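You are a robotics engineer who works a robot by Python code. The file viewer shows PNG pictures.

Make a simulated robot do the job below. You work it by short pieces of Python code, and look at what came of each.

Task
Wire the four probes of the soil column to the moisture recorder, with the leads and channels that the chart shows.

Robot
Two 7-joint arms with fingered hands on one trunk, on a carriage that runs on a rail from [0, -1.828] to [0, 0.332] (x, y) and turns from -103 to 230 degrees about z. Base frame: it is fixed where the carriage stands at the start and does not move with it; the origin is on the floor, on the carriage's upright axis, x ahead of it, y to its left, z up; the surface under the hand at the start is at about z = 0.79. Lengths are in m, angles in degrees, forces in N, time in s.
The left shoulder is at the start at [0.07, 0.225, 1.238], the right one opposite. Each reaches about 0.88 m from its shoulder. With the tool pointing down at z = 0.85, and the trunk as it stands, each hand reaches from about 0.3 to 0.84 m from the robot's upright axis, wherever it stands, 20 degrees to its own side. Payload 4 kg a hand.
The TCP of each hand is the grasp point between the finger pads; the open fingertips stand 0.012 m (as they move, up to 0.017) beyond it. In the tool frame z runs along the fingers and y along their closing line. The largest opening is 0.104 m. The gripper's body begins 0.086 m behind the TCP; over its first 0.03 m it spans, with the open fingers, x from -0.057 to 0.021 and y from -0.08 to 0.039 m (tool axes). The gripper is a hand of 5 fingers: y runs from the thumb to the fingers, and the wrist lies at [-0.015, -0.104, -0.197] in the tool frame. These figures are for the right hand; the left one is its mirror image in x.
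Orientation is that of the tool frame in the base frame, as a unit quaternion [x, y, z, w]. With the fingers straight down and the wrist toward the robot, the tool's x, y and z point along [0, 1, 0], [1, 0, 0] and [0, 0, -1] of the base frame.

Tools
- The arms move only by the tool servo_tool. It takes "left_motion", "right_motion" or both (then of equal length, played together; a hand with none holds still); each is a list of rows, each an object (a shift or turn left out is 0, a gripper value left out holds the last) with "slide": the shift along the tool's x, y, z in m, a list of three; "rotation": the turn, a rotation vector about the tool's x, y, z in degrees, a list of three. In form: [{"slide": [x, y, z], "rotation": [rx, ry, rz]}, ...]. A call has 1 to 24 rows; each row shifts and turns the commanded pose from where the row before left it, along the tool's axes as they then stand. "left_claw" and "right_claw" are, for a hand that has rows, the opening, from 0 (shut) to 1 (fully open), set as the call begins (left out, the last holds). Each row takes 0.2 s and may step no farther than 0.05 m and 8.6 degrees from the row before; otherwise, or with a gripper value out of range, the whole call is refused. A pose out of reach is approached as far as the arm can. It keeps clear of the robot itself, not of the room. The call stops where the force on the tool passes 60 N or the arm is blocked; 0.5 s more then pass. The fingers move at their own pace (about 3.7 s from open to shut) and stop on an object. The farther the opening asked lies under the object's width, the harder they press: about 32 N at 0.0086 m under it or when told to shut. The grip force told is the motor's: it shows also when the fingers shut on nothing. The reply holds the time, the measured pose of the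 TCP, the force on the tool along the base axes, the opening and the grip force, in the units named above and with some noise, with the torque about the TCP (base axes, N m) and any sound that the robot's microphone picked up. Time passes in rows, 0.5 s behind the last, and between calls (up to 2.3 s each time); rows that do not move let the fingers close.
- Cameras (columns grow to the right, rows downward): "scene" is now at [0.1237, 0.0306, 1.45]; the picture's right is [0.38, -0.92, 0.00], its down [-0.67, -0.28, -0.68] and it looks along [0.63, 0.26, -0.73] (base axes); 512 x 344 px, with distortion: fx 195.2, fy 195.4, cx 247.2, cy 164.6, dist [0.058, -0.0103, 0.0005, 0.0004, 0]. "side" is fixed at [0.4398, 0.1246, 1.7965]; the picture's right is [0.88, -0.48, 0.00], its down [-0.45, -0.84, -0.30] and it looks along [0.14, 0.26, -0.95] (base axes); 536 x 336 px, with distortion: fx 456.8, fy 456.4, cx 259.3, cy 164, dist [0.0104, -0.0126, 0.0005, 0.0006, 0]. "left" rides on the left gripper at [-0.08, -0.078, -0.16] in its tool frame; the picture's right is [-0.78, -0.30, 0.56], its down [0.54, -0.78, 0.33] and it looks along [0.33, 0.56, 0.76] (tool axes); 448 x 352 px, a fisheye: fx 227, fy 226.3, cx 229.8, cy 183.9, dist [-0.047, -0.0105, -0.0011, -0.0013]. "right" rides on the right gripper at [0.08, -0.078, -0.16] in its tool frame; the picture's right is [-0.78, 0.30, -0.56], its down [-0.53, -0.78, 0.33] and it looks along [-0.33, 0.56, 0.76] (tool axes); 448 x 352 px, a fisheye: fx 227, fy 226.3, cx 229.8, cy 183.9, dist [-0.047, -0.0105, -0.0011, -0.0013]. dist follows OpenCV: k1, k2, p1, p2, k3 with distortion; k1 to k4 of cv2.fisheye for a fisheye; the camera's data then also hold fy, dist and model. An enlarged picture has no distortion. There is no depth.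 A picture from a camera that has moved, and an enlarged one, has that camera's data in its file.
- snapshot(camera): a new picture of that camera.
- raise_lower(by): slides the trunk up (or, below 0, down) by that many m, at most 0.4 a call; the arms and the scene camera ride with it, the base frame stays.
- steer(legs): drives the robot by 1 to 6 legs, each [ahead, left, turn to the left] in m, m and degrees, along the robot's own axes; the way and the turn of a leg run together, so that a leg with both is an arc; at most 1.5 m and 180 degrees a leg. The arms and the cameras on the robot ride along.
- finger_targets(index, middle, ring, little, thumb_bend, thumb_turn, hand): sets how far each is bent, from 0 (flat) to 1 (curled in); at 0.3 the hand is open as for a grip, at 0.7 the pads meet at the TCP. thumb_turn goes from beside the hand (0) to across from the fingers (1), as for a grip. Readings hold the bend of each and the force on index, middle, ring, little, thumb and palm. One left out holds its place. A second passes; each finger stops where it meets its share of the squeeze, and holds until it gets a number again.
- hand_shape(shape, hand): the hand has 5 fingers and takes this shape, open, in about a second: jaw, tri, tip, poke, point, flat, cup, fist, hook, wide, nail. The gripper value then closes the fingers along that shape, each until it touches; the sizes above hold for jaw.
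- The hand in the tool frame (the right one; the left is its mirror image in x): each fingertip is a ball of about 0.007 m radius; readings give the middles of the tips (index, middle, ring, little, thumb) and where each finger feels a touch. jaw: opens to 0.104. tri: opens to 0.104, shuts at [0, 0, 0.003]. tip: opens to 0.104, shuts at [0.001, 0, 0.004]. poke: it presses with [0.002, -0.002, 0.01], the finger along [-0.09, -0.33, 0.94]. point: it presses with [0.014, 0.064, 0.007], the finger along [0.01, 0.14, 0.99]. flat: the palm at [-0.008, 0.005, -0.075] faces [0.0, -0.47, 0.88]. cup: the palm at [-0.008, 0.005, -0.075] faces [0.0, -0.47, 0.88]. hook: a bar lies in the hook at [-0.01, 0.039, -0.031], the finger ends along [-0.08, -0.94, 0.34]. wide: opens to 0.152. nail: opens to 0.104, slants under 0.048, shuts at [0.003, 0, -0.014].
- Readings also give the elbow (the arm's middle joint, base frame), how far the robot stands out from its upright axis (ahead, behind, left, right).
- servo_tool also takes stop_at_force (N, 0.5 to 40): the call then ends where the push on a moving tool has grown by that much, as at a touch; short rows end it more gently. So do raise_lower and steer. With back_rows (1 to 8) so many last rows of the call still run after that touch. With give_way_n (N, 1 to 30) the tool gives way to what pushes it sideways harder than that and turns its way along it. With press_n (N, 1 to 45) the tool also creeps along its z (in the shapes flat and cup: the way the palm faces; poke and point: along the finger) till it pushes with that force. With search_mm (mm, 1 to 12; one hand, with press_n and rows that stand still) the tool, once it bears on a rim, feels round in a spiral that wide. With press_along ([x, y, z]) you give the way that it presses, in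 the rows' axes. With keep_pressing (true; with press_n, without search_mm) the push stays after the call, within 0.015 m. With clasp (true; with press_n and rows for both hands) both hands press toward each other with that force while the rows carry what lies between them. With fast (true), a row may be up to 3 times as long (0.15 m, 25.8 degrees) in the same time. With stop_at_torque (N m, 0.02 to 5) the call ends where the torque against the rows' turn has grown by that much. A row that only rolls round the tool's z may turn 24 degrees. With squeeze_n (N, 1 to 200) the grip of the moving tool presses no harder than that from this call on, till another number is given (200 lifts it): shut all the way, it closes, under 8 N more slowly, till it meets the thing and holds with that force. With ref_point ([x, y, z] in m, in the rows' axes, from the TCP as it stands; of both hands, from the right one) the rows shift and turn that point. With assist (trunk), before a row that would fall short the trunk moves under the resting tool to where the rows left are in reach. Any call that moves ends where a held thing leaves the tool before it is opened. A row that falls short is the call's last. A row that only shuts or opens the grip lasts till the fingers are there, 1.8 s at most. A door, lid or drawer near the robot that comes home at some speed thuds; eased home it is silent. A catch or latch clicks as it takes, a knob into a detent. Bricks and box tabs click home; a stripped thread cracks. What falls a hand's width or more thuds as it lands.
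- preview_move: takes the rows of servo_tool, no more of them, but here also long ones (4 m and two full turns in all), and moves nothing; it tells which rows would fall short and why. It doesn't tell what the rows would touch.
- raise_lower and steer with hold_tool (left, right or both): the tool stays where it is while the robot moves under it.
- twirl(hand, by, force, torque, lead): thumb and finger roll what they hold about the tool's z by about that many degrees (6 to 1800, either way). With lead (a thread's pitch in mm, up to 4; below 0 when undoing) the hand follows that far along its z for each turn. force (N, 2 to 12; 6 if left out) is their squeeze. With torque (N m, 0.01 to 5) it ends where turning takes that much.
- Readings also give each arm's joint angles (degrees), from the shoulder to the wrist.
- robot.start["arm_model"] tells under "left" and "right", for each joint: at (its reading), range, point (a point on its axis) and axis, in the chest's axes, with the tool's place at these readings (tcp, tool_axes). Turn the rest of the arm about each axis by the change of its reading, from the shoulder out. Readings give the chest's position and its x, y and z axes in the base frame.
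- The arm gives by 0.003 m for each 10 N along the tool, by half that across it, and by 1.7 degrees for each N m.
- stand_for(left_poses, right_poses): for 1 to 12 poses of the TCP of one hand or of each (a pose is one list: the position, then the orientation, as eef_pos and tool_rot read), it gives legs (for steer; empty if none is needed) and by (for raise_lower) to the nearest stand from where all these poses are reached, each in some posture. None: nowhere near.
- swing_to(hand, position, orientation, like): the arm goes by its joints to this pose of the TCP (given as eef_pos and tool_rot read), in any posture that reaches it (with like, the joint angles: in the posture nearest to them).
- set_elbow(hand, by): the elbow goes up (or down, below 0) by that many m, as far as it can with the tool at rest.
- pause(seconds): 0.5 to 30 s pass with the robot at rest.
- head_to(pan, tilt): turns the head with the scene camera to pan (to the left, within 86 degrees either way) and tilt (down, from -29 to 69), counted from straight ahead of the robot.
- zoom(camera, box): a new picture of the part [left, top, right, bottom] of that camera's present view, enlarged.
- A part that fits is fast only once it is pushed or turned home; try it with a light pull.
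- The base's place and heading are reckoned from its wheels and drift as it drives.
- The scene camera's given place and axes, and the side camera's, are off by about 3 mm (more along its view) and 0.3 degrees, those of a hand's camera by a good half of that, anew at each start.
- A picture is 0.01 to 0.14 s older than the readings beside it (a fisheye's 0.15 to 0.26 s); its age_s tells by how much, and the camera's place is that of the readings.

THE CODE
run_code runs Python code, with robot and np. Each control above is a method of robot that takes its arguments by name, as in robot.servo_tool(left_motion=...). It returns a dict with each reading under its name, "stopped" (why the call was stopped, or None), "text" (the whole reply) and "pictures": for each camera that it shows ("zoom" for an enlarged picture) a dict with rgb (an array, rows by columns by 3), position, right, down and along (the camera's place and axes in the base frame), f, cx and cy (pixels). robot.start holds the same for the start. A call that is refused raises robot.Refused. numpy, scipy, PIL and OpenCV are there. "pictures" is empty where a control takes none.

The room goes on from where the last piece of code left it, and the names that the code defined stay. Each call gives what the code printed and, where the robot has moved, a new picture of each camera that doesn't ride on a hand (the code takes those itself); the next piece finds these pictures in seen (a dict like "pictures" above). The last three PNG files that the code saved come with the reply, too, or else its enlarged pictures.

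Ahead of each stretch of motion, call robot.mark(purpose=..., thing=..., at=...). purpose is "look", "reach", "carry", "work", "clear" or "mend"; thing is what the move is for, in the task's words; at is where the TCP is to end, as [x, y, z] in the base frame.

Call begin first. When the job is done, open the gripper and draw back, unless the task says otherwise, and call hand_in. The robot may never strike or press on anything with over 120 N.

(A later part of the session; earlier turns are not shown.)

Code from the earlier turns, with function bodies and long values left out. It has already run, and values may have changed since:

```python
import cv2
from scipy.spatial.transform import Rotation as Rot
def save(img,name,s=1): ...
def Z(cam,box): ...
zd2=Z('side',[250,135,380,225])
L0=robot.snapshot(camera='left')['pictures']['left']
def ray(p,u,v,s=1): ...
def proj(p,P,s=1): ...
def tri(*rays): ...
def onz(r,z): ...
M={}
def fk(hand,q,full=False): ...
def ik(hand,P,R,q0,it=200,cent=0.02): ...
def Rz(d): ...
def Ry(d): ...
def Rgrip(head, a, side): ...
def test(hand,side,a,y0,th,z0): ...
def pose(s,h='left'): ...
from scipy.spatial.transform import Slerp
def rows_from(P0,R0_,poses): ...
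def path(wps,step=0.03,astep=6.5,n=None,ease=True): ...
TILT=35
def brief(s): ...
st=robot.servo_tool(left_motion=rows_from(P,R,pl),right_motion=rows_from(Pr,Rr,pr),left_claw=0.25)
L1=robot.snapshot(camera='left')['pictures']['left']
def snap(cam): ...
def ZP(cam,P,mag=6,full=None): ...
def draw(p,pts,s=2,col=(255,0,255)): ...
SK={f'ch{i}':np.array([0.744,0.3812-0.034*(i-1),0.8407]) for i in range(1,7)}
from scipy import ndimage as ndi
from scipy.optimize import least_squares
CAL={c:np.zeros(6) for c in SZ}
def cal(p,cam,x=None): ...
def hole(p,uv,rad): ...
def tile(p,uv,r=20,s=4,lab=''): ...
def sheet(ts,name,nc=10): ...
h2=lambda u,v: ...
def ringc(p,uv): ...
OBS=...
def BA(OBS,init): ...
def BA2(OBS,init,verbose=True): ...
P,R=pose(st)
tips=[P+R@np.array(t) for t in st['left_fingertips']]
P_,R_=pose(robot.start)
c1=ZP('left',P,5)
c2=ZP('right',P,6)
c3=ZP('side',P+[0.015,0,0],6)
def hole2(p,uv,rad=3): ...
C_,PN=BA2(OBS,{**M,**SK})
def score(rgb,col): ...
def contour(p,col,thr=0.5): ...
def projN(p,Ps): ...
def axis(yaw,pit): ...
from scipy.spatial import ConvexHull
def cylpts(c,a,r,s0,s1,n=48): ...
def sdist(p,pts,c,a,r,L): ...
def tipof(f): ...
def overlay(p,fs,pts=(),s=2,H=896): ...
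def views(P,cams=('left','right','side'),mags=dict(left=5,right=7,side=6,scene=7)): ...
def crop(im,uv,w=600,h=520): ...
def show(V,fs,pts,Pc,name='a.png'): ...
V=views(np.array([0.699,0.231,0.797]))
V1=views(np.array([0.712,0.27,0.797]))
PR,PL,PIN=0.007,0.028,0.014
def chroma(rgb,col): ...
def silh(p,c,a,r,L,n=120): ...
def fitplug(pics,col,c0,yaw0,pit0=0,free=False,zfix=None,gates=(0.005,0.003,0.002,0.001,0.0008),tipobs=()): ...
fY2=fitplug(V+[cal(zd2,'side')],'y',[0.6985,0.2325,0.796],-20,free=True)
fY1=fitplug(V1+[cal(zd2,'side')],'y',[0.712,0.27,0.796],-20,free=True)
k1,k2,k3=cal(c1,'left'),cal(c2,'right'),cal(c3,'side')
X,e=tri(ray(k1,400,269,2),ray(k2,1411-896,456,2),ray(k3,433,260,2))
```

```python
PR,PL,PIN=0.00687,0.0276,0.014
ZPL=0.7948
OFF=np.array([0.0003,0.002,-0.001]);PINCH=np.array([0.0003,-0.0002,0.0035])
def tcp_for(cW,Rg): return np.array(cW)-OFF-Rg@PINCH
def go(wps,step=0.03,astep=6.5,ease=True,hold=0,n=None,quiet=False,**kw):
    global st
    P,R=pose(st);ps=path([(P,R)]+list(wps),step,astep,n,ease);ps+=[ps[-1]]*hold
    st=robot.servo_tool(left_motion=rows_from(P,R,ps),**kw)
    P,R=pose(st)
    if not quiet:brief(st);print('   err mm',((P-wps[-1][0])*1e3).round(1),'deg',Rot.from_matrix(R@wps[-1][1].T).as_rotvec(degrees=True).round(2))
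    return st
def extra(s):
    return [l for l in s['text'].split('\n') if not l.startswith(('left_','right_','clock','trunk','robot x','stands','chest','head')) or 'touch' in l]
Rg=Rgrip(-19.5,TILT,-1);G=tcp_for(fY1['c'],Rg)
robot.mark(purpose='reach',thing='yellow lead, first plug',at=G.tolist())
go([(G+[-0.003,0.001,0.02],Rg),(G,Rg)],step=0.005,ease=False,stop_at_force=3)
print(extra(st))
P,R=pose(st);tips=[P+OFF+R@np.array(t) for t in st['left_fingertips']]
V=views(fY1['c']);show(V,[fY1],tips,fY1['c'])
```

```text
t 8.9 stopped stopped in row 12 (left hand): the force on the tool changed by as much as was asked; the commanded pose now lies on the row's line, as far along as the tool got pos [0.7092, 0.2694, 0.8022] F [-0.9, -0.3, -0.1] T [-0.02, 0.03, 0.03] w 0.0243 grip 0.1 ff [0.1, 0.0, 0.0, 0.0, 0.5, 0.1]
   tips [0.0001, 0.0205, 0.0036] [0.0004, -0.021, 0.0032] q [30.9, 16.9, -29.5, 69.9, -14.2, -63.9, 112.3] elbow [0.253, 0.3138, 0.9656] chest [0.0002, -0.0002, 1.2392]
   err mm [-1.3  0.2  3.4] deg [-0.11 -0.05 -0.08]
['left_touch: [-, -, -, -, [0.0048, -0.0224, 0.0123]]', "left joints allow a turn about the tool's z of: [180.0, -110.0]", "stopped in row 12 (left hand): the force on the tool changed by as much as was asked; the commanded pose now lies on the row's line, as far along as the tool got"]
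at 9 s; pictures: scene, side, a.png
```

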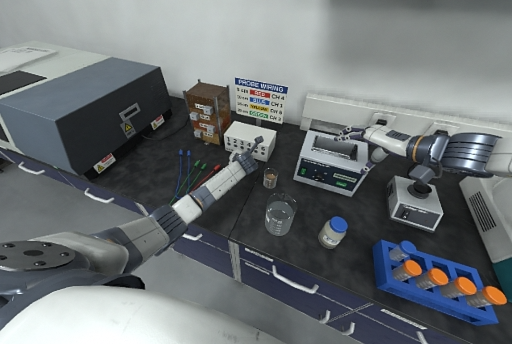

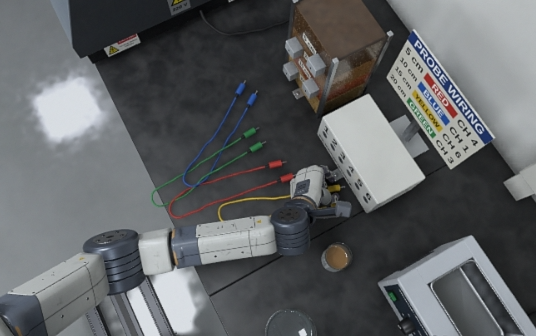

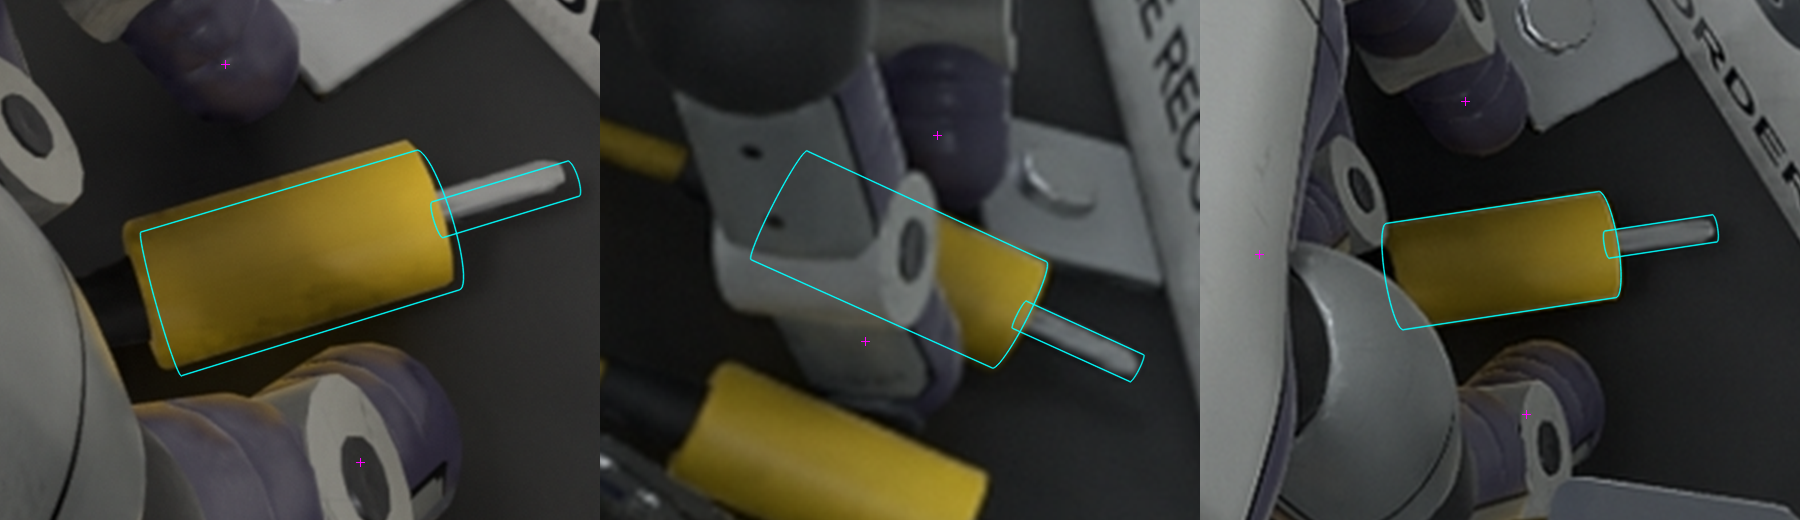

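```python
STILL={'slide':[0,0,0],'rotation':[0,0,0]}
def shut(sq=20,n=4):
    global st
    P,R=pose(st)
    st=robot.servo_tool(left_motion=[STILL]*n,left_claw=0,squeeze_n=sq,press_n=2.5,press_along=(R.T@[0,0,-1.]).tolist())
    brief(st);print(extra(st))
shut()
P,R=pose(st);tips=[P+OFF+R@np.array(t) for t in st['left_fingertips']]
V=views(fY1['c']);f=fitplug(V[1:],'y',fY1['c'],-19.5);print(f);show(V,[f],tips,fY1['c'])
```

```text
t 11.0 stopped None pos [0.7101, 0.2697, 0.8022] F [-0.6, 0.5, 1.6] T [0.01, 0.01, -0.01] w 0.0082 grip 20.1 ff [18.8, 0.0, 0.1, 0.0, 17.5, 0.0]
   tips [-0.0008, 0.0087, 0.0041] [-0.0009, -0.0124, 0.0029] q [30.8, 17.0, -29.5, 70.1, -14.2, -63.9, 112.3] elbow [0.2521, 0.317, 0.9648] chest [-0.0, -0.0004, 1.2392]
['left_touch: [[-0.0012, 0.0049, 0.004], -, -, -, [0.0006, -0.0083, 0.0044]]', "left joints allow a turn about the tool's z of: [180.0, -110.0]"]
{'c': array([0.7119, 0.2711, 0.7939]), 'yaw': -21.03, 'pit': 0.31, 'r': 6.87, 'L': 27.6, 'n': [45, 63], 'rms': 0.105}
at 11 s; pictures: scene, side, a.png
```

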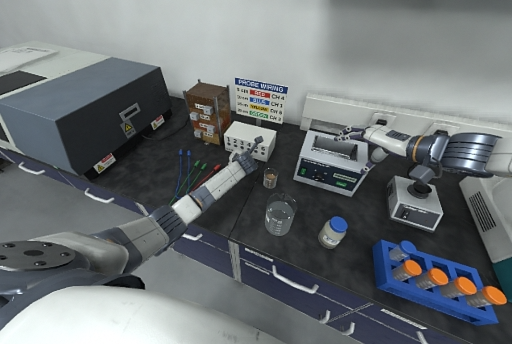

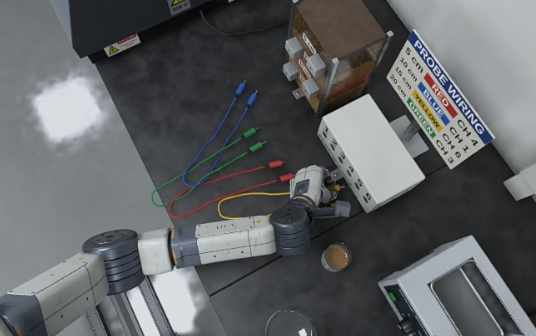

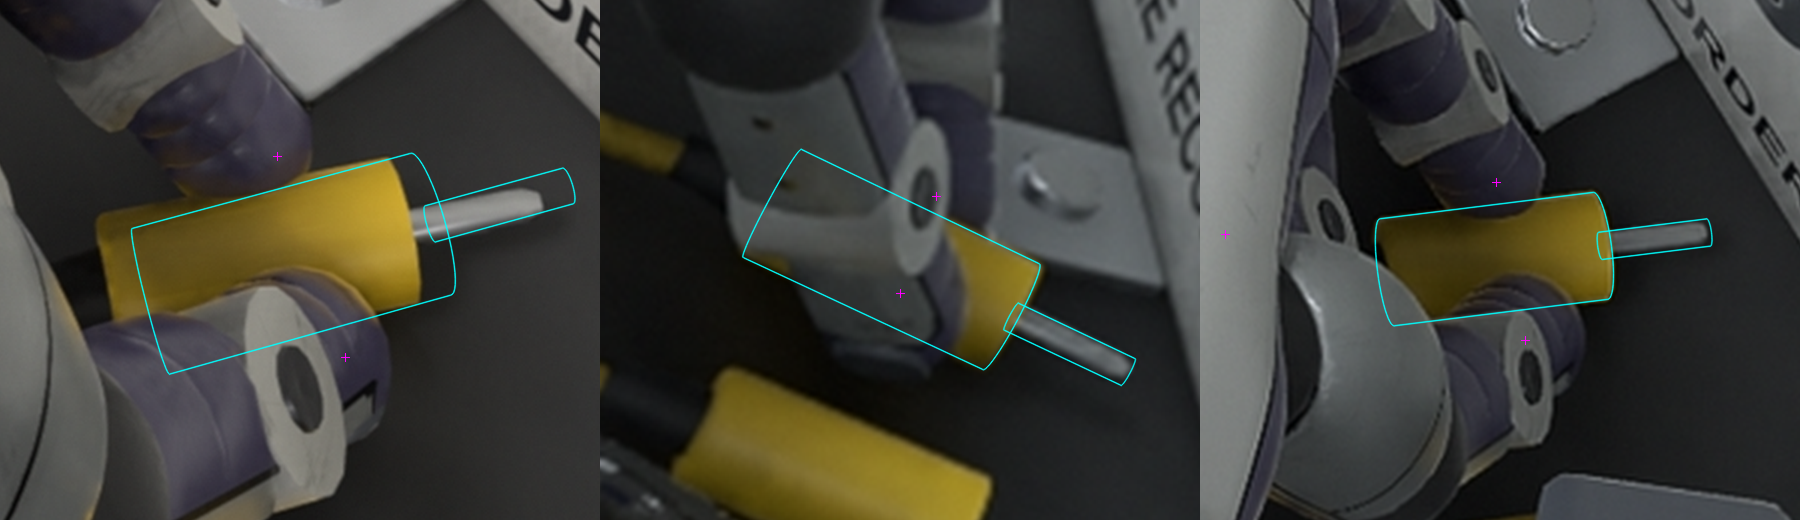

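```python
def aim(f,key,gap):
    # tool pose that puts the plug's tip 'gap' before the socket, along +x
    P,R=pose(st);D=Ry(f['pit'])@Rz(-f['yaw'])
    return SK[key]-[gap,0,0]-D@(tipof(f)-P),D@R
def carried(f,s0):
    P0,R0_=pose(s0);P,R=pose(st);D=R@R0_.T;a=D@axis(f['yaw'],f['pit'])
    return P+D@(f['c']-P0),np.degrees(np.arctan2(a[1],a[0])),np.degrees(np.arcsin(a[2]))
def mix(Ra,Rb,t):return Slerp([0,1],Rot.from_matrix([Ra,Rb]))(t).as_matrix()
s0=st;P,R=pose(st);Pt,Rt=aim(f,'p15',0.007)
robot.mark(purpose='carry',thing='yellow lead to the 15 cm probe',at=Pt.tolist())
go([(P+[-0.002,0,0.016],R),(P+[-0.018,0.035,0.06],mix(R,Rt,0.25)),(Pt+[-0.02,-0.035,0],mix(R,Rt,0.92)),(Pt,Rt)],step=0.02,hold=1)
c,yw,pt=carried(f,s0);print(c,yw,pt)
Pc=SK['p15']-[0.02,0,0];V=views(Pc)
f=fitplug(V[1:],'y',c,yw,pt);print(f,tipof(f)-SK['p15']);show(V,[f],[SK['p15']],Pc)
```

```text
t 14.8 stopped None pos [0.7087, 0.4725, 0.8965] F [-0.4, -0.4, -0.1] T [0.0, 0.02, 0.0] w 0.0076 grip 9.0 ff [7.1, 0.0, 0.0, 0.0, 6.8, 0.0]
   tips [-0.0008, 0.0087, 0.0041] [-0.0011, -0.0128, 0.0036] q [37.5, 27.3, -16.7, 68.2, -9.7, -74.6, 109.5] elbow [0.2714, 0.3761, 1.0095] chest [0.0019, -0.0, 1.2386]
   err mm [-2.1 -0.7 -0.1] deg [0.04 0.08 0.22]
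[0.7098 0.4745 0.8882] 0.22262616228798307 -0.08105993502802751
{'c': array([0.7106, 0.4728, 0.89  ]), 'yaw': 5.64, 'pit': -0.84, 'r': 6.87, 'L': 27.6, 'n': [63, 47], 'rms': 0.118} [-0.0085  0.0004  0.0013]
at 15 s; pictures: scene, side, a.png
```

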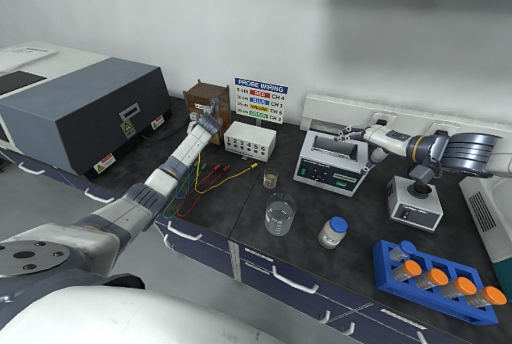

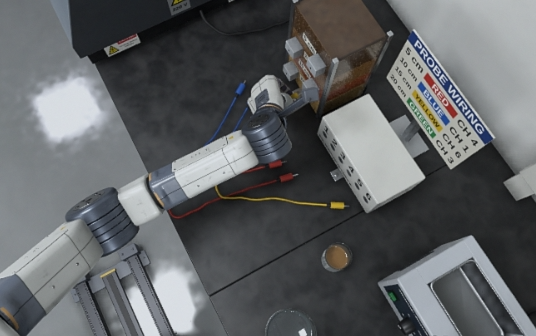

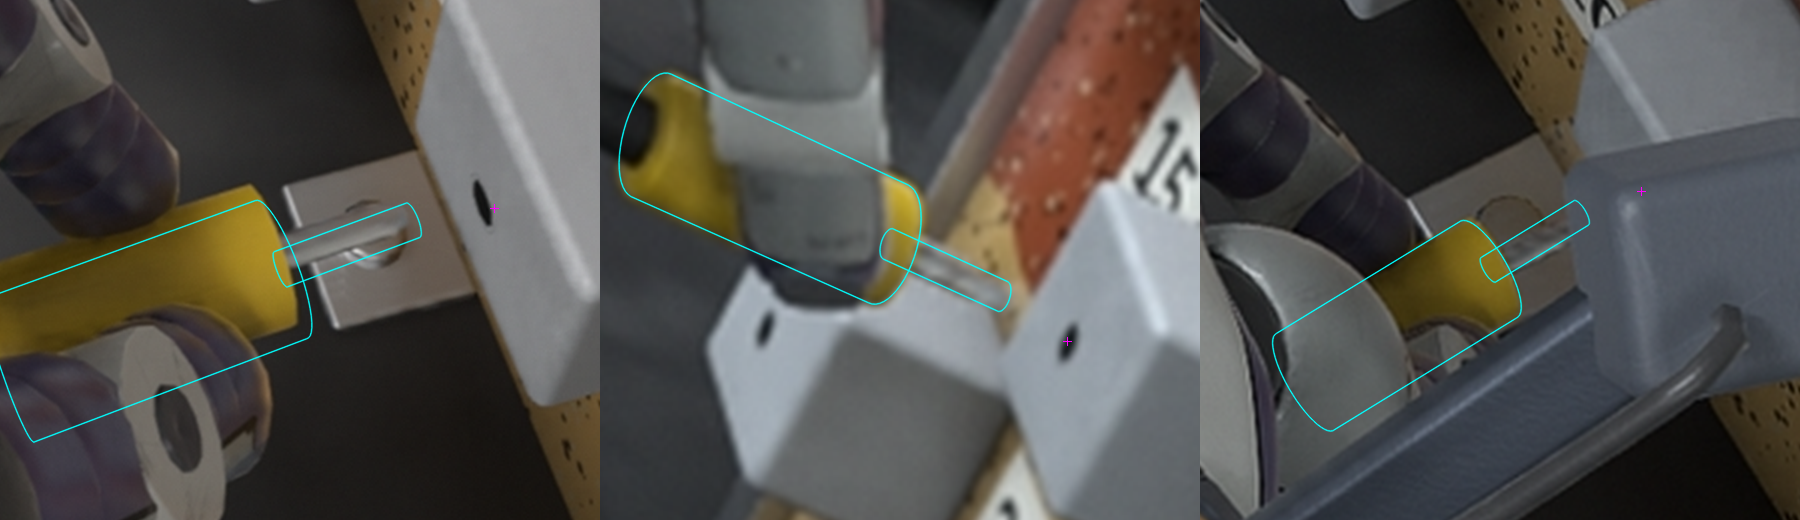

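```python
def reg(p,Pw,rad=0.003,uv=None):
    d=(Pw-p['position'])@p['along'];u0=proj(p,Pw)
    uv=hole2(p,u0,min(rad*p['f']/d,20)) if uv is None else uv
    uv=hole2(p,uv,2)
    e=(uv-u0)*d/p['f'];q=dict(p);q['position']=p['position']-e[0]*p['right']-e[1]*p['down'];print('reg mm',(e*1e3).round(2))
    return q
V2=[reg(V[0],SK['p15']),reg(V[1],SK['p15'],0.0015),V[2]]
f=fitplug(V2,'y',f['c'],f['yaw'],f['pit']);print(f,tipof(f)-SK['p15']);show(V2,[f],[SK['p15']],Pc)
f2=fitplug(V2[:2],'y',f['c'],f['yaw'],f['pit']);print(f2,tipof(f2)-SK['p15'])
print(extra(st))
P,R=pose(st);print(R.T@(f['c']-P-OFF))
save(np.hstack([draw(V2[0],[]),draw(ZP('right',[0.65,0.42,0.85],2.5),[])]),'b.png')
```

```text
reg mm [-1.18 -0.46]
reg mm [0.15 0.22]
{'c': array([0.711 , 0.4743, 0.8894]), 'yaw': 0.39, 'pit': 0.26, 'r': 6.87, 'L': 27.6, 'n': [75, 61, 40], 'rms': 0.154} [-0.008  -0.0007  0.0012]
{'c': array([0.7111, 0.4746, 0.8894]), 'yaw': 2.37, 'pit': 0.22, 'r': 6.87, 'L': 27.6, 'n': [76, 61], 'rms': 0.117} [-0.0079  0.0007  0.0012]
['left_touch: [[0.0004, 0.0053, 0.0047], -, -, -, [0.0004, -0.0081, 0.0049]]', "left joints allow a turn about the tool's z of: [180.0, -80.0]"]
[ 0.0018 -0.0003  0.0061]
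at 15 s; pictures: a.png, b.png
```

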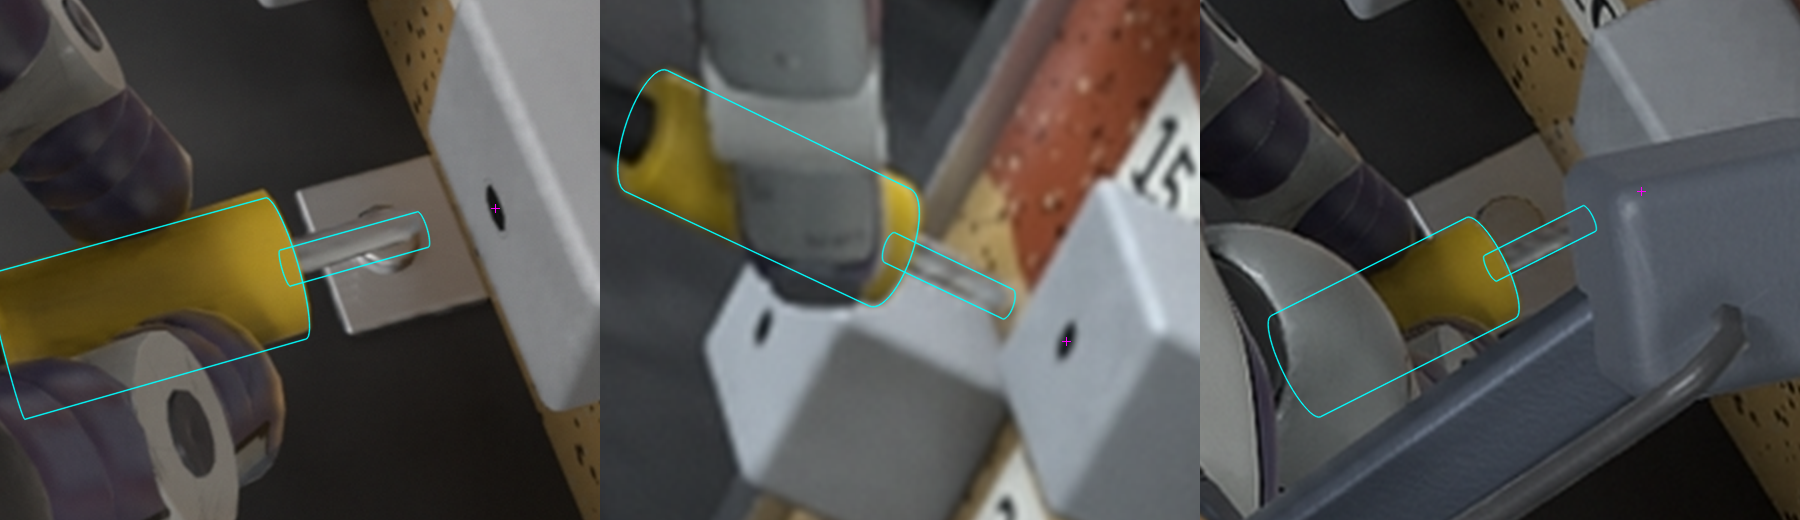

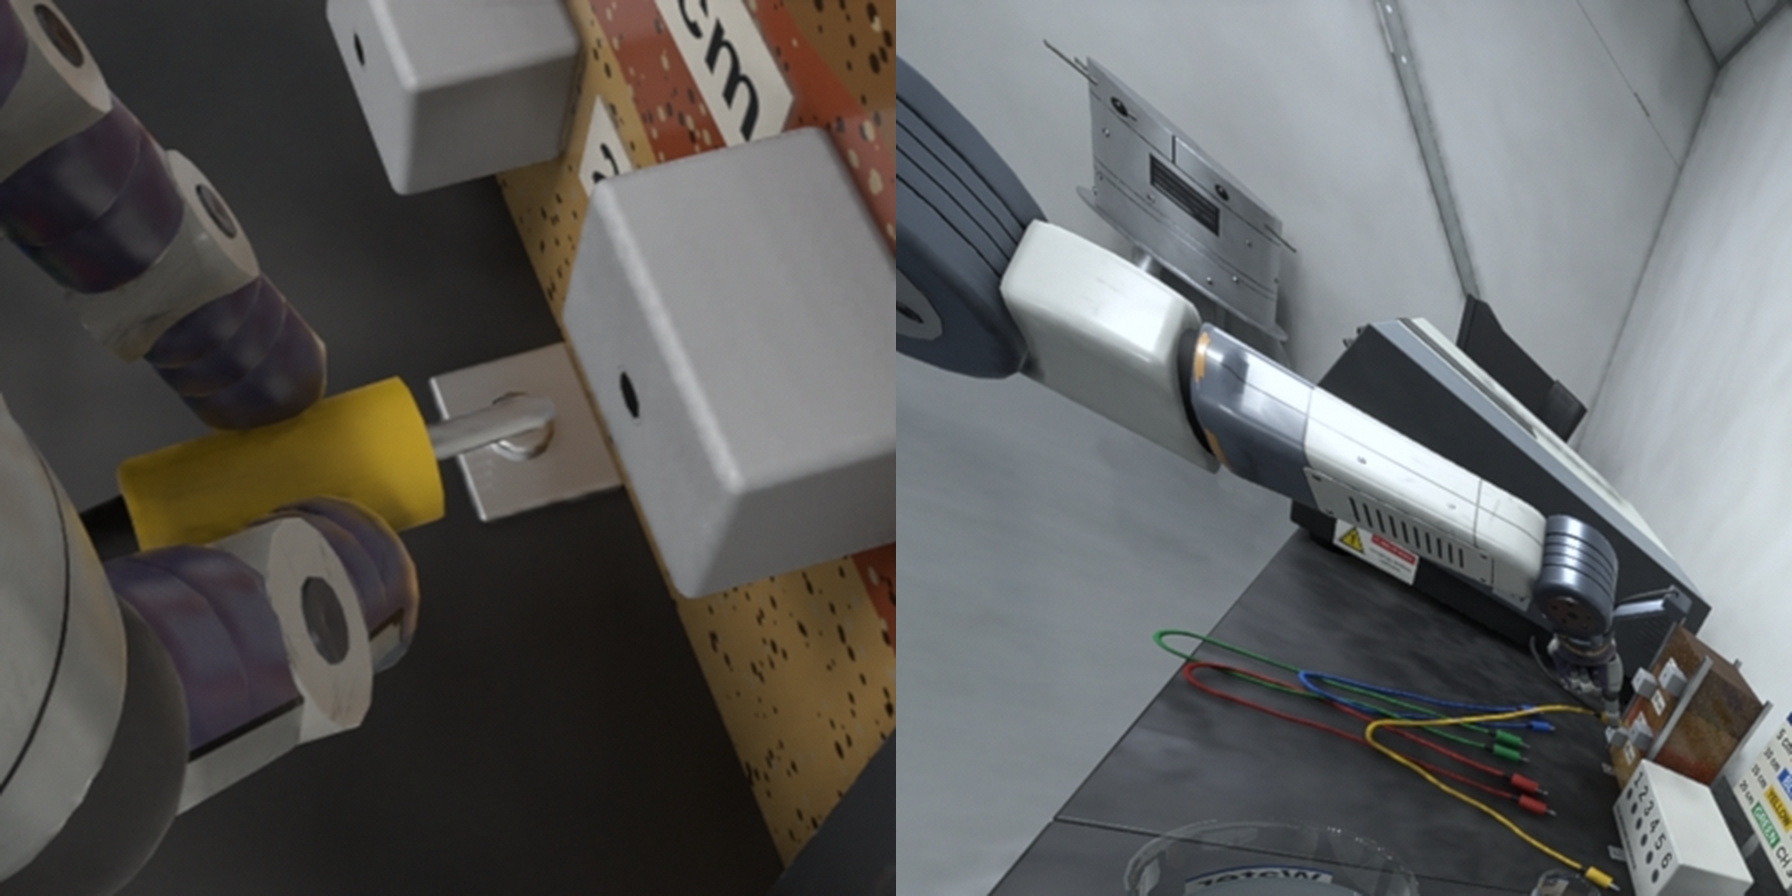

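```python
def measure(f,s0,key,col,name='a.png',rads=(0.003,0.0015),cams=('left','right')):
    global V2
    c,yw,pt=carried(f,s0);Pc=(SK[key]+c)/2;V=views(Pc,cams)
    V2=[reg(p,SK[key],r) for p,r in zip(V,rads)]
    f=fitplug(V2,col,c,yw,pt);print(f,'tip-hole mm',((tipof(f)-SK[key])*1e3).round(2));show(V2,[f],[SK[key]],Pc,name)
    return f
f=f2;s0=st;Pt,Rt=aim(f,'p15',0.002)
robot.mark(purpose='work',thing='yellow plug into the 15 cm probe',at=(Pt+[0.016,0,0]).tolist())
go([(Pt,Rt)],n=2,ease=False)
f=measure(f,s0,'p15','y')
```

```text
t 15.7 stopped None pos [0.7149, 0.4739, 0.8964] F [-0.8, 0.8, -0.3] T [0.01, 0.02, 0.0] w 0.0073 grip 8.9 ff [7.1, 0.0, 0.1, 0.0, 6.9, 0.0]
   tips [-0.0008, 0.0087, 0.0041] [0.0002, -0.0132, 0.0029] q [37.9, 27.6, -16.9, 67.1, -8.5, -72.3, 107.6] elbow [0.2721, 0.3788, 1.0123] chest [0.002, 0.0001, 1.2386]
   err mm [0.4 0.8 1. ] deg [ 0.18 -0.08  0.26]
reg mm [ 1.02 -1.71]
reg mm [0.31 0.65]
{'c': array([0.7143, 0.4746, 0.888 ]), 'yaw': -1.7, 'pit': 1.08, 'r': 6.87, 'L': 27.6, 'n': [73, 39], 'rms': 0.127} tip-hole mm [-4.68 -1.33  0.17]
at 16 s; pictures: scene, side, a.png
```

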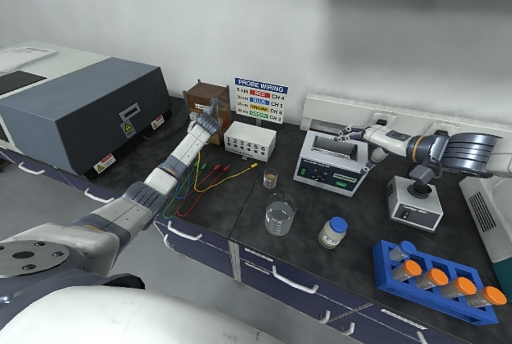

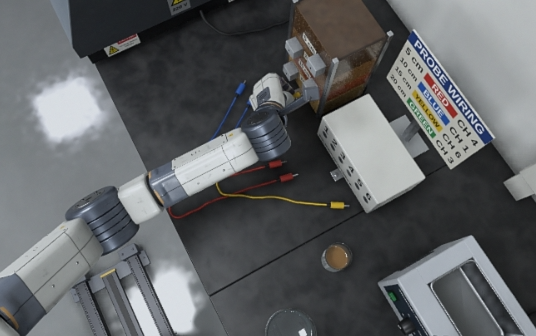

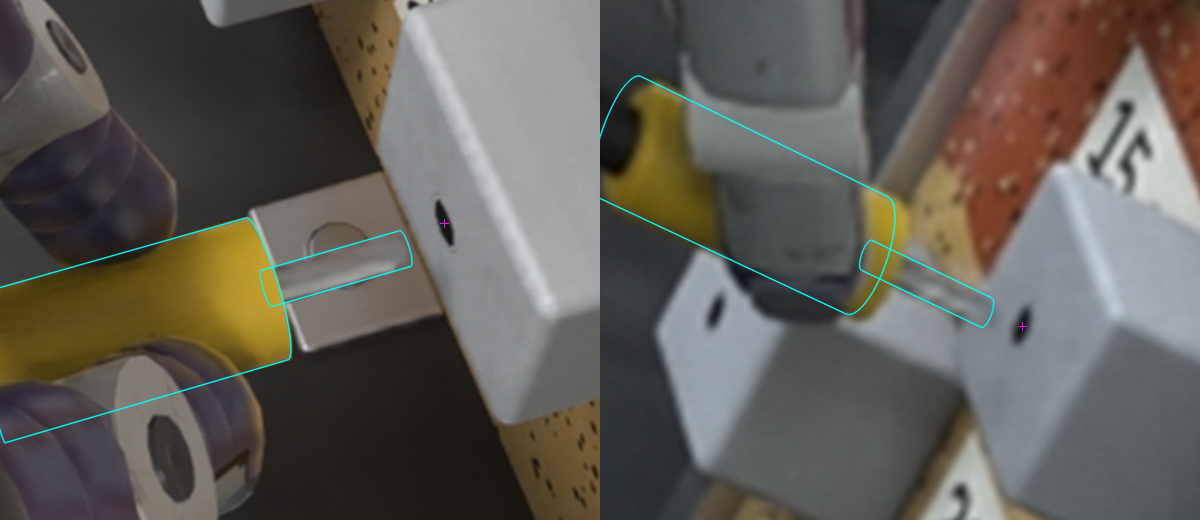

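```python
s0=st;st=robot.pause(seconds=0.5);brief(st)
f=measure(f,s0,'p15','y',rads=(0.004,0.0015))
```

```text
t 16.2 stopped None pos [0.7148, 0.4739, 0.8967] F [-0.6, 0.2, -0.5] T [0.01, 0.01, 0.0] w 0.0073 grip 8.8 ff [7.0, 0.0, 0.0, 0.0, 6.8, 0.0]
   tips [-0.0008, 0.0087, 0.0041] [0.0002, -0.0132, 0.0029] q [37.9, 27.6, -16.8, 67.2, -8.5, -72.3, 107.7] elbow [0.2721, 0.3788, 1.0123] chest [0.002, -0.0, 1.2386]
reg mm [-1.17 -1.26]
reg mm [-0.02  0.15]
{'c': array([0.7164, 0.4743, 0.8883]), 'yaw': -1.67, 'pit': 0.88, 'r': 6.87, 'L': 27.6, 'n': [73, 56], 'rms': 0.104} tip-hole mm [-2.55 -1.58  0.43]
at 16 s; pictures: scene, side, a.png
```

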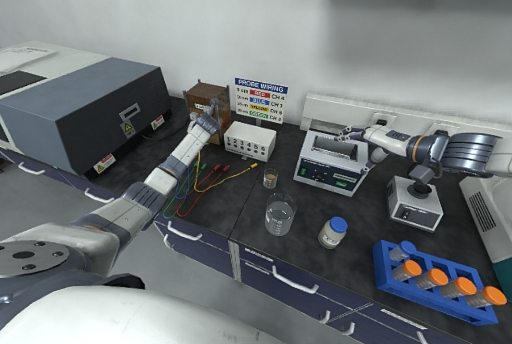

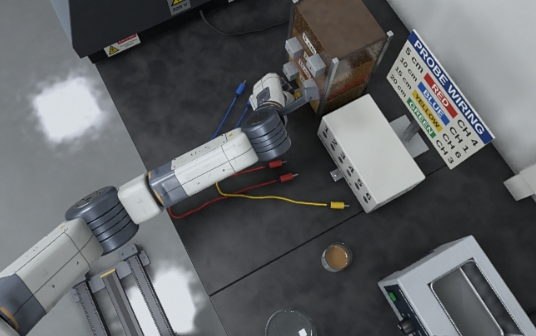

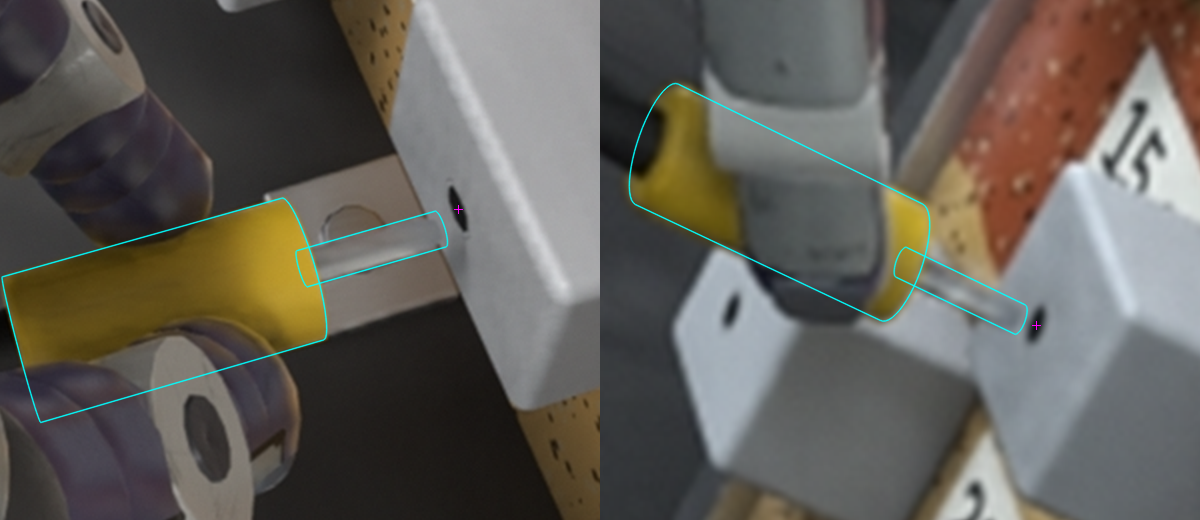

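```python
def play(ps,**kw):
    global st
    P,R=pose(st);st=robot.servo_tool(left_motion=rows_from(P,R,ps),**kw);brief(st);print('   ',extra(st));return st
def insert(f,key,F=6,depth=0.016,stepx=0.002):
    gap=(SK[key]-tipof(f))[0];g=min(gap,0.002)
    Pt,Rt=aim(f,key,g);n=int(np.ceil((g+depth)/stepx))
    ps=[(Pt,Rt)]+[(Pt+[(g+depth)*(i+1)/n,0,0],Rt) for i in range(n)]
    return play(ps,stop_at_force=F)
s0=st;insert(f,'p15')
f=measure(f,s0,'p15','y',rads=(0.0001,0.0001)) if False else f
c,yw,pt=carried(f,s0);V=views((c+SK['p15'])/2);g=fitplug(V[1:],'y',c,yw,pt);print(g,(tipof(g)-SK['p15'])*1e3);show(V,[],[SK['p15']],(c+SK['p15'])/2)
```

```text
t 18.6 stopped stopped in row 9 (left hand): the force on the tool changed by as much as was asked; the commanded pose now lies on the row's line, as far along as the tool got pos [0.7297, 0.4738, 0.9015] F [-0.4, 0.2, 1.2] T [-0.03, 0.02, -0.01] w 0.0068 grip 6.1 ff [0.0, 0.0, 0.1, 0.0, 0.1, 0.0]
   tips [-0.0024, 0.0037, 0.0035] [0.001, -0.0079, 0.0014] q [41.9, 25.8, -17.5, 61.7, -10.2, -72.3, 107.9] elbow [0.2935, 0.3676, 1.0235] chest [0.0017, -0.0004, 1.2385]
    ["left joints allow a turn about the tool's z of: [160.0, -60.0]", "stopped in row 9 (left hand): the force on the tool changed by as much as was asked; the commanded pose now lies on the row's line, as far along as the tool got"]
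Traceback (most recent call last):
  File "code24", line 12, in <module>
    c,yw,pt=carried(f,s0);V=views((c+SK['p15'])/2);g=fitplug(V[1:],'y',c,yw,pt);print(g,(tipof(g)-SK['p15'])*1e3);show(V,[],[SK['p15']],(c+SK['p15'])/2)
                                                     ~~~~~~~^^^^^^^^^^^^^^^^^^^
  File "code17", line 30, in fitplug
    s=least_squares(res,x,jac='3-point');x=s.x
  File "code17", line 23, in res
    r=np.concatenate([sdist(p,c,x[:3]/1e3,a,x[5]/1e3,x[6]/1e3) for p,c in zip(pics,sel) if len(c)])*1e3
      ~~~~~~~~~~~~~~^^^^^^^^^^^^^^^^^^^^^^^^^^^^^^^^^^^^^^^^^^^^^^^^^^^^^^^^^^^^^^^^^^^^^^^^^^^^^^^
ValueError: need at least one array to concatenate
at 19 s; pictures: scene, side, 133_zoom.png, 135_zoom.png, 137_zoom.png
```

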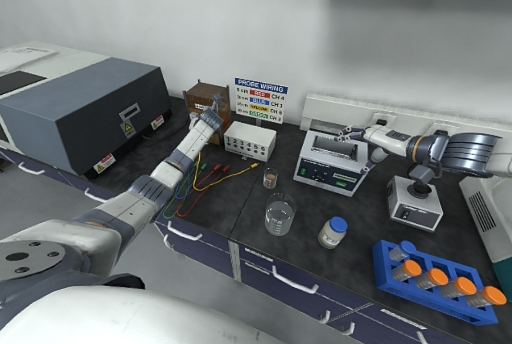

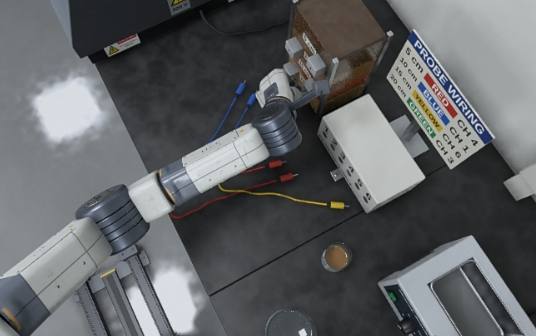

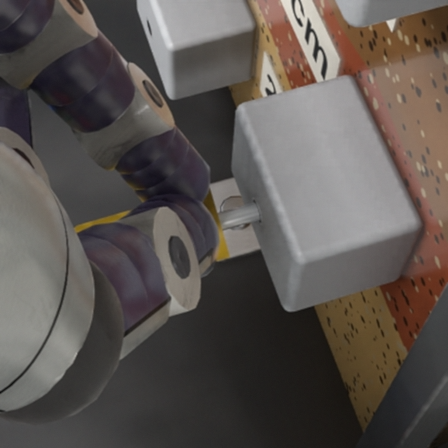

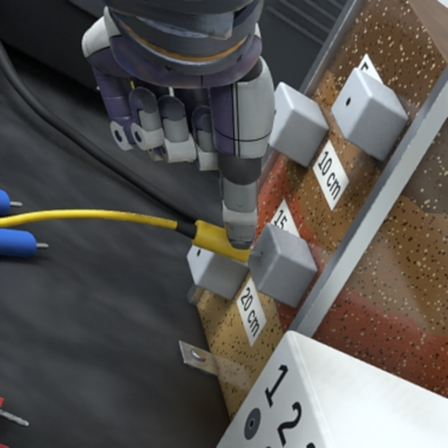

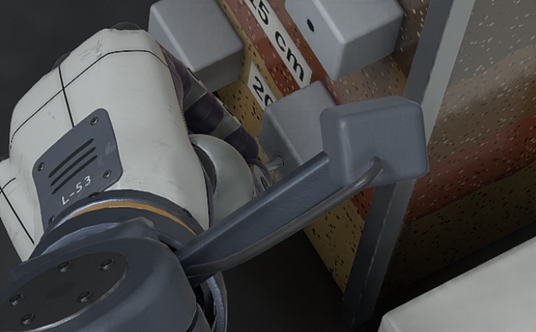

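```python
Pc=SK['p15']-[0.015,0,0];V=views(Pc);g=fitplug(V[:2],'y',SK['p15']-[0.021,0,0.001],0,2);print(g,(tipof(g)-SK['p15'])*1e3)
P,R=pose(st);tips=[P+OFF+R@np.array(t) for t in st['left_fingertips']];print(tips[0],tips[4])
show(V,[g],[SK['p15'],tips[0],tips[4]],Pc)
show(V,[],[],Pc,'b.png')
```

```text
{'c': array([0.7277, 0.4786, 0.8847]), 'yaw': -4.5, 'pit': 8.94, 'r': 6.87, 'L': 27.6, 'n': [18, 92], 'rms': 0.135} [8.3177 1.3226 0.6665]
[0.7339 0.4796 0.899 ] [0.7301 0.4679 0.8987]
at 19 s; pictures: a.png, b.png
```

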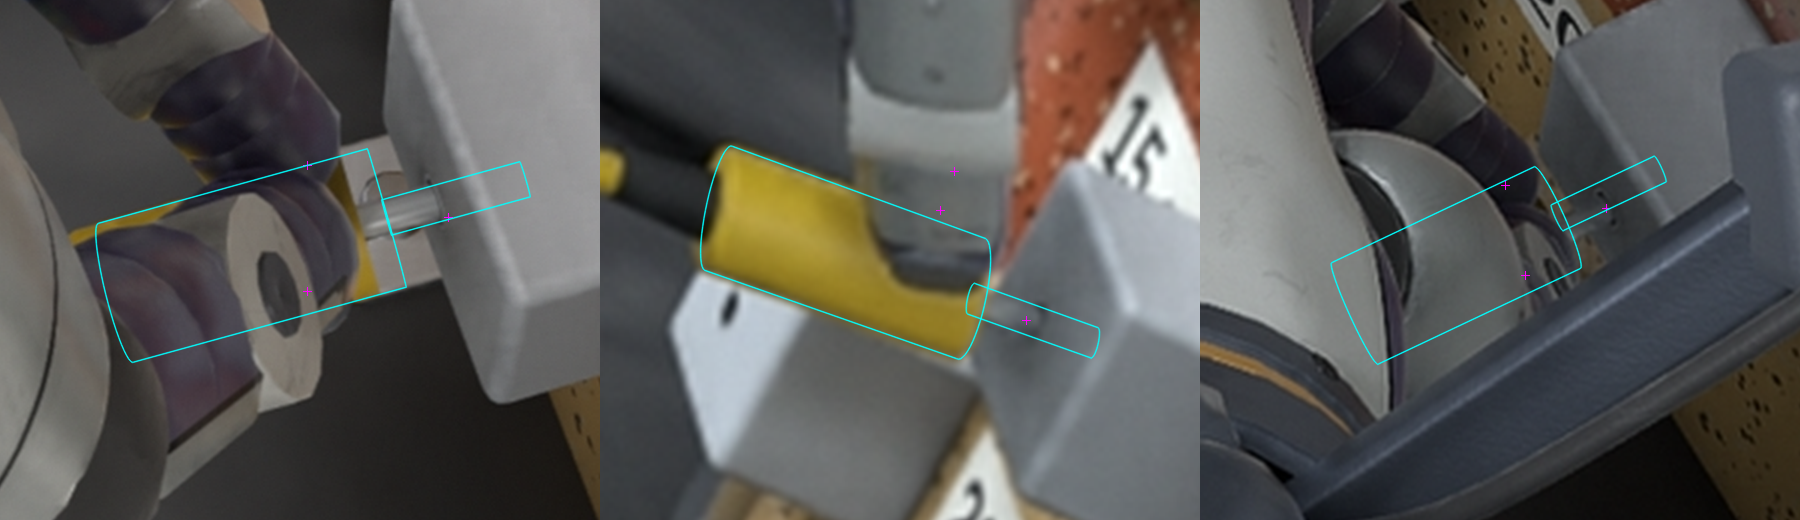

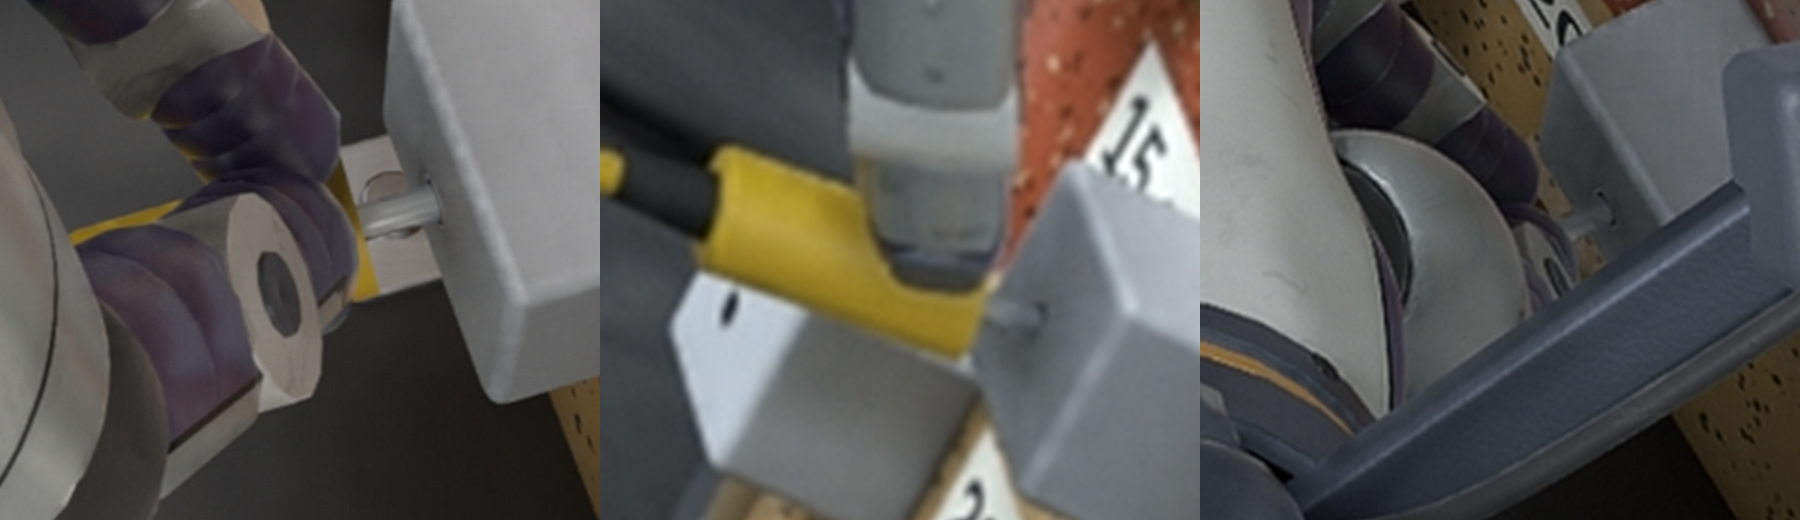

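```python
OFF=np.array([0.0,0.0024,-0.0015])
Rg=Rgrip(0,TILT,-1);G=np.array([0.7235,0.4745,0.8895])
robot.mark(purpose='mend',thing='yellow plug, half in the 15 cm probe',at=G.tolist())
P,R=pose(st)
ps=[(P+[-0.002,0,0.0005],mix(R,Rg,.3)),(P+[-0.004,0,0.0005],mix(R,Rg,.6)),(P+[-0.006,0,0],Rg),(G+[0,0,0.009],Rg),(G+[0,0,0.004],Rg),(G,Rg),(G,Rg)]
play(ps,left_claw=0.25)
V=views(Pc);g=fitplug(V,'y',SK['p15']-[0.021,0,0.002],0,6);print(g,(tipof(g)-SK['p15'])*1e3)
P,R=pose(st);tips=[P+OFF+R@np.array(t) for t in st['left_fingertips']];print(tips[0],tips[4])
show(V,[g],[SK['p15'],tips[0],tips[4]],Pc)
```

```text
t 20.4 stopped None pos [0.7239, 0.4746, 0.8885] F [0.2, -0.9, -0.3] T [0.0, -0.03, 0.04] w 0.0283 grip 0.1 ff [0.1, 0.1, 0.1, 0.0, 0.1, 0.1]
   tips [0.0005, 0.0206, 0.004] [-0.0004, -0.0216, 0.0029] q [39.3, 26.4, -16.8, 63.3, -9.7, -70.2, 108.2] elbow [0.2791, 0.3693, 1.0133] chest [0.0019, -0.0, 1.2386]
    ["left joints allow a turn about the tool's z of: [150.0, -60.0]"]
{'c': array([0.7243, 0.4753, 0.888 ]), 'yaw': -5.71, 'pit': 13.17, 'r': 6.87, 'L': 27.6, 'n': [119, 17, 51], 'rms': 0.114} [ 4.4185 -2.5229  6.0644]
[0.7258 0.4976 0.8834] [0.7258 0.4554 0.8848]
at 20 s; pictures: scene, side, a.png
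```

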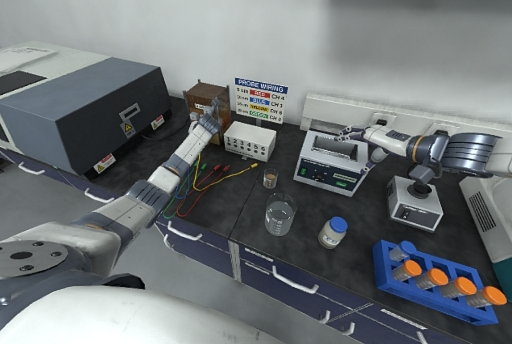

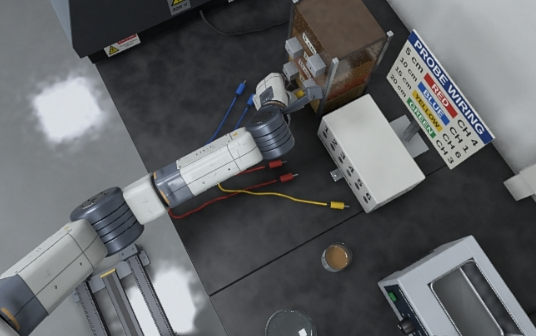

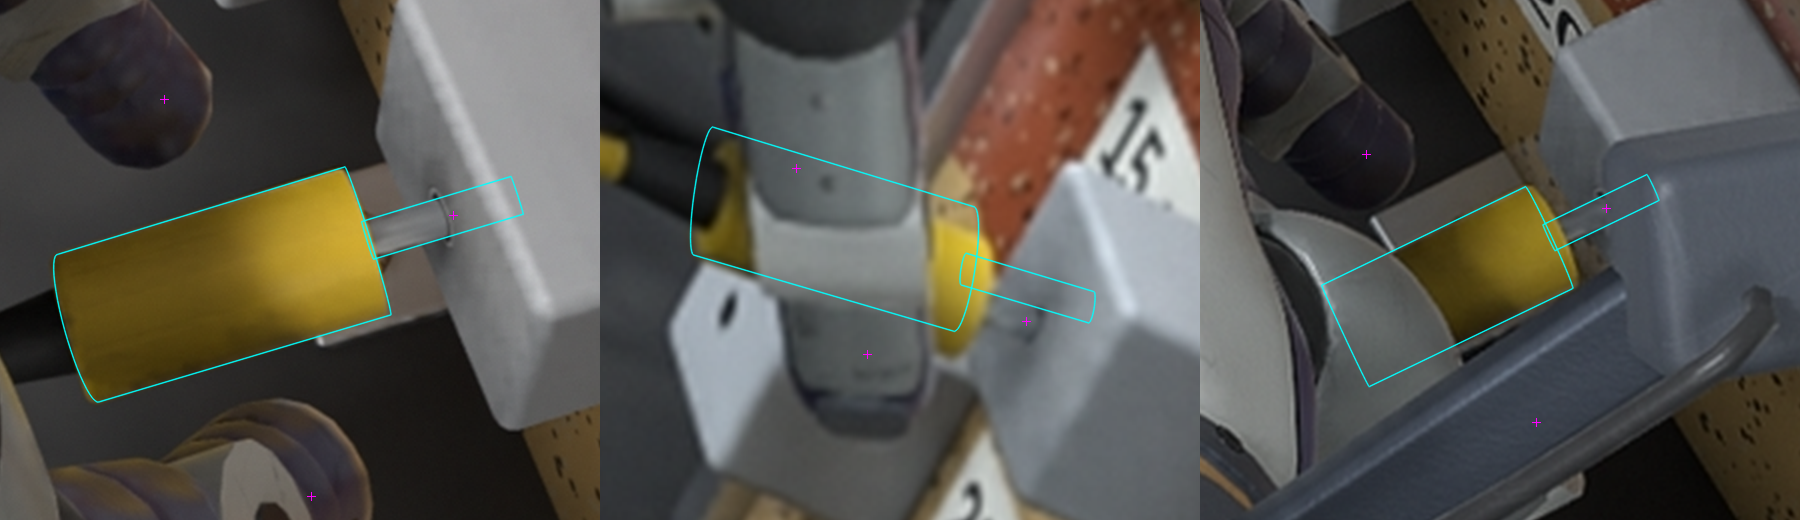

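```python
P,R=pose(st);G=P+[0,0.0005,0.001]
play([(G,R)]*7,left_claw=0,squeeze_n=25)
V=views(Pc);g=fitplug(V,'y',SK['p15']-[0.0205,-0.001,0.0025],-2,7,gates=(0.002,0.0015,0.001));print(g,(tipof(g)-SK['p15'])*1e3)
P,R=pose(st);tips=[P+OFF+R@np.array(t) for t in st['left_fingertips']];print(tips[0],tips[4])
show(V,[g],[SK['p15'],tips[0],tips[4]],Pc)
```

```text
t 22.3 stopped None pos [0.7235, 0.4748, 0.8902] F [2.4, 0.4, 0.5] T [-0.01, 0.0, 0.05] w 0.0073 grip 25.4 ff [23.6, 0.0, 0.1, 0.1, 23.1, 0.0]
   tips [-0.0014, 0.0078, 0.0046] [0.0008, -0.0141, 0.0015] q [39.3, 26.4, -16.8, 63.4, -9.7, -70.2, 108.3] elbow [0.2791, 0.3693, 1.0133] chest [0.0021, -0.0003, 1.2386]
    ['left_touch: [[-0.0021, 0.0038, 0.0033], -, -, -, [0.0003, -0.0095, 0.0017]]', "left joints allow a turn about the tool's z of: [160.0, -70.0]"]
{'c': array([0.7256, 0.4754, 0.8874]), 'yaw': -0.55, 'pit': 2.05, 'r': 6.87, 'L': 27.6, 'n': [51, 37, 60], 'rms': 0.165} [6.5845 0.0069 0.1218]
[0.7273 0.485  0.8857] [0.7237 0.4631 0.887 ]
at 23 s; pictures: scene, side, a.png
```

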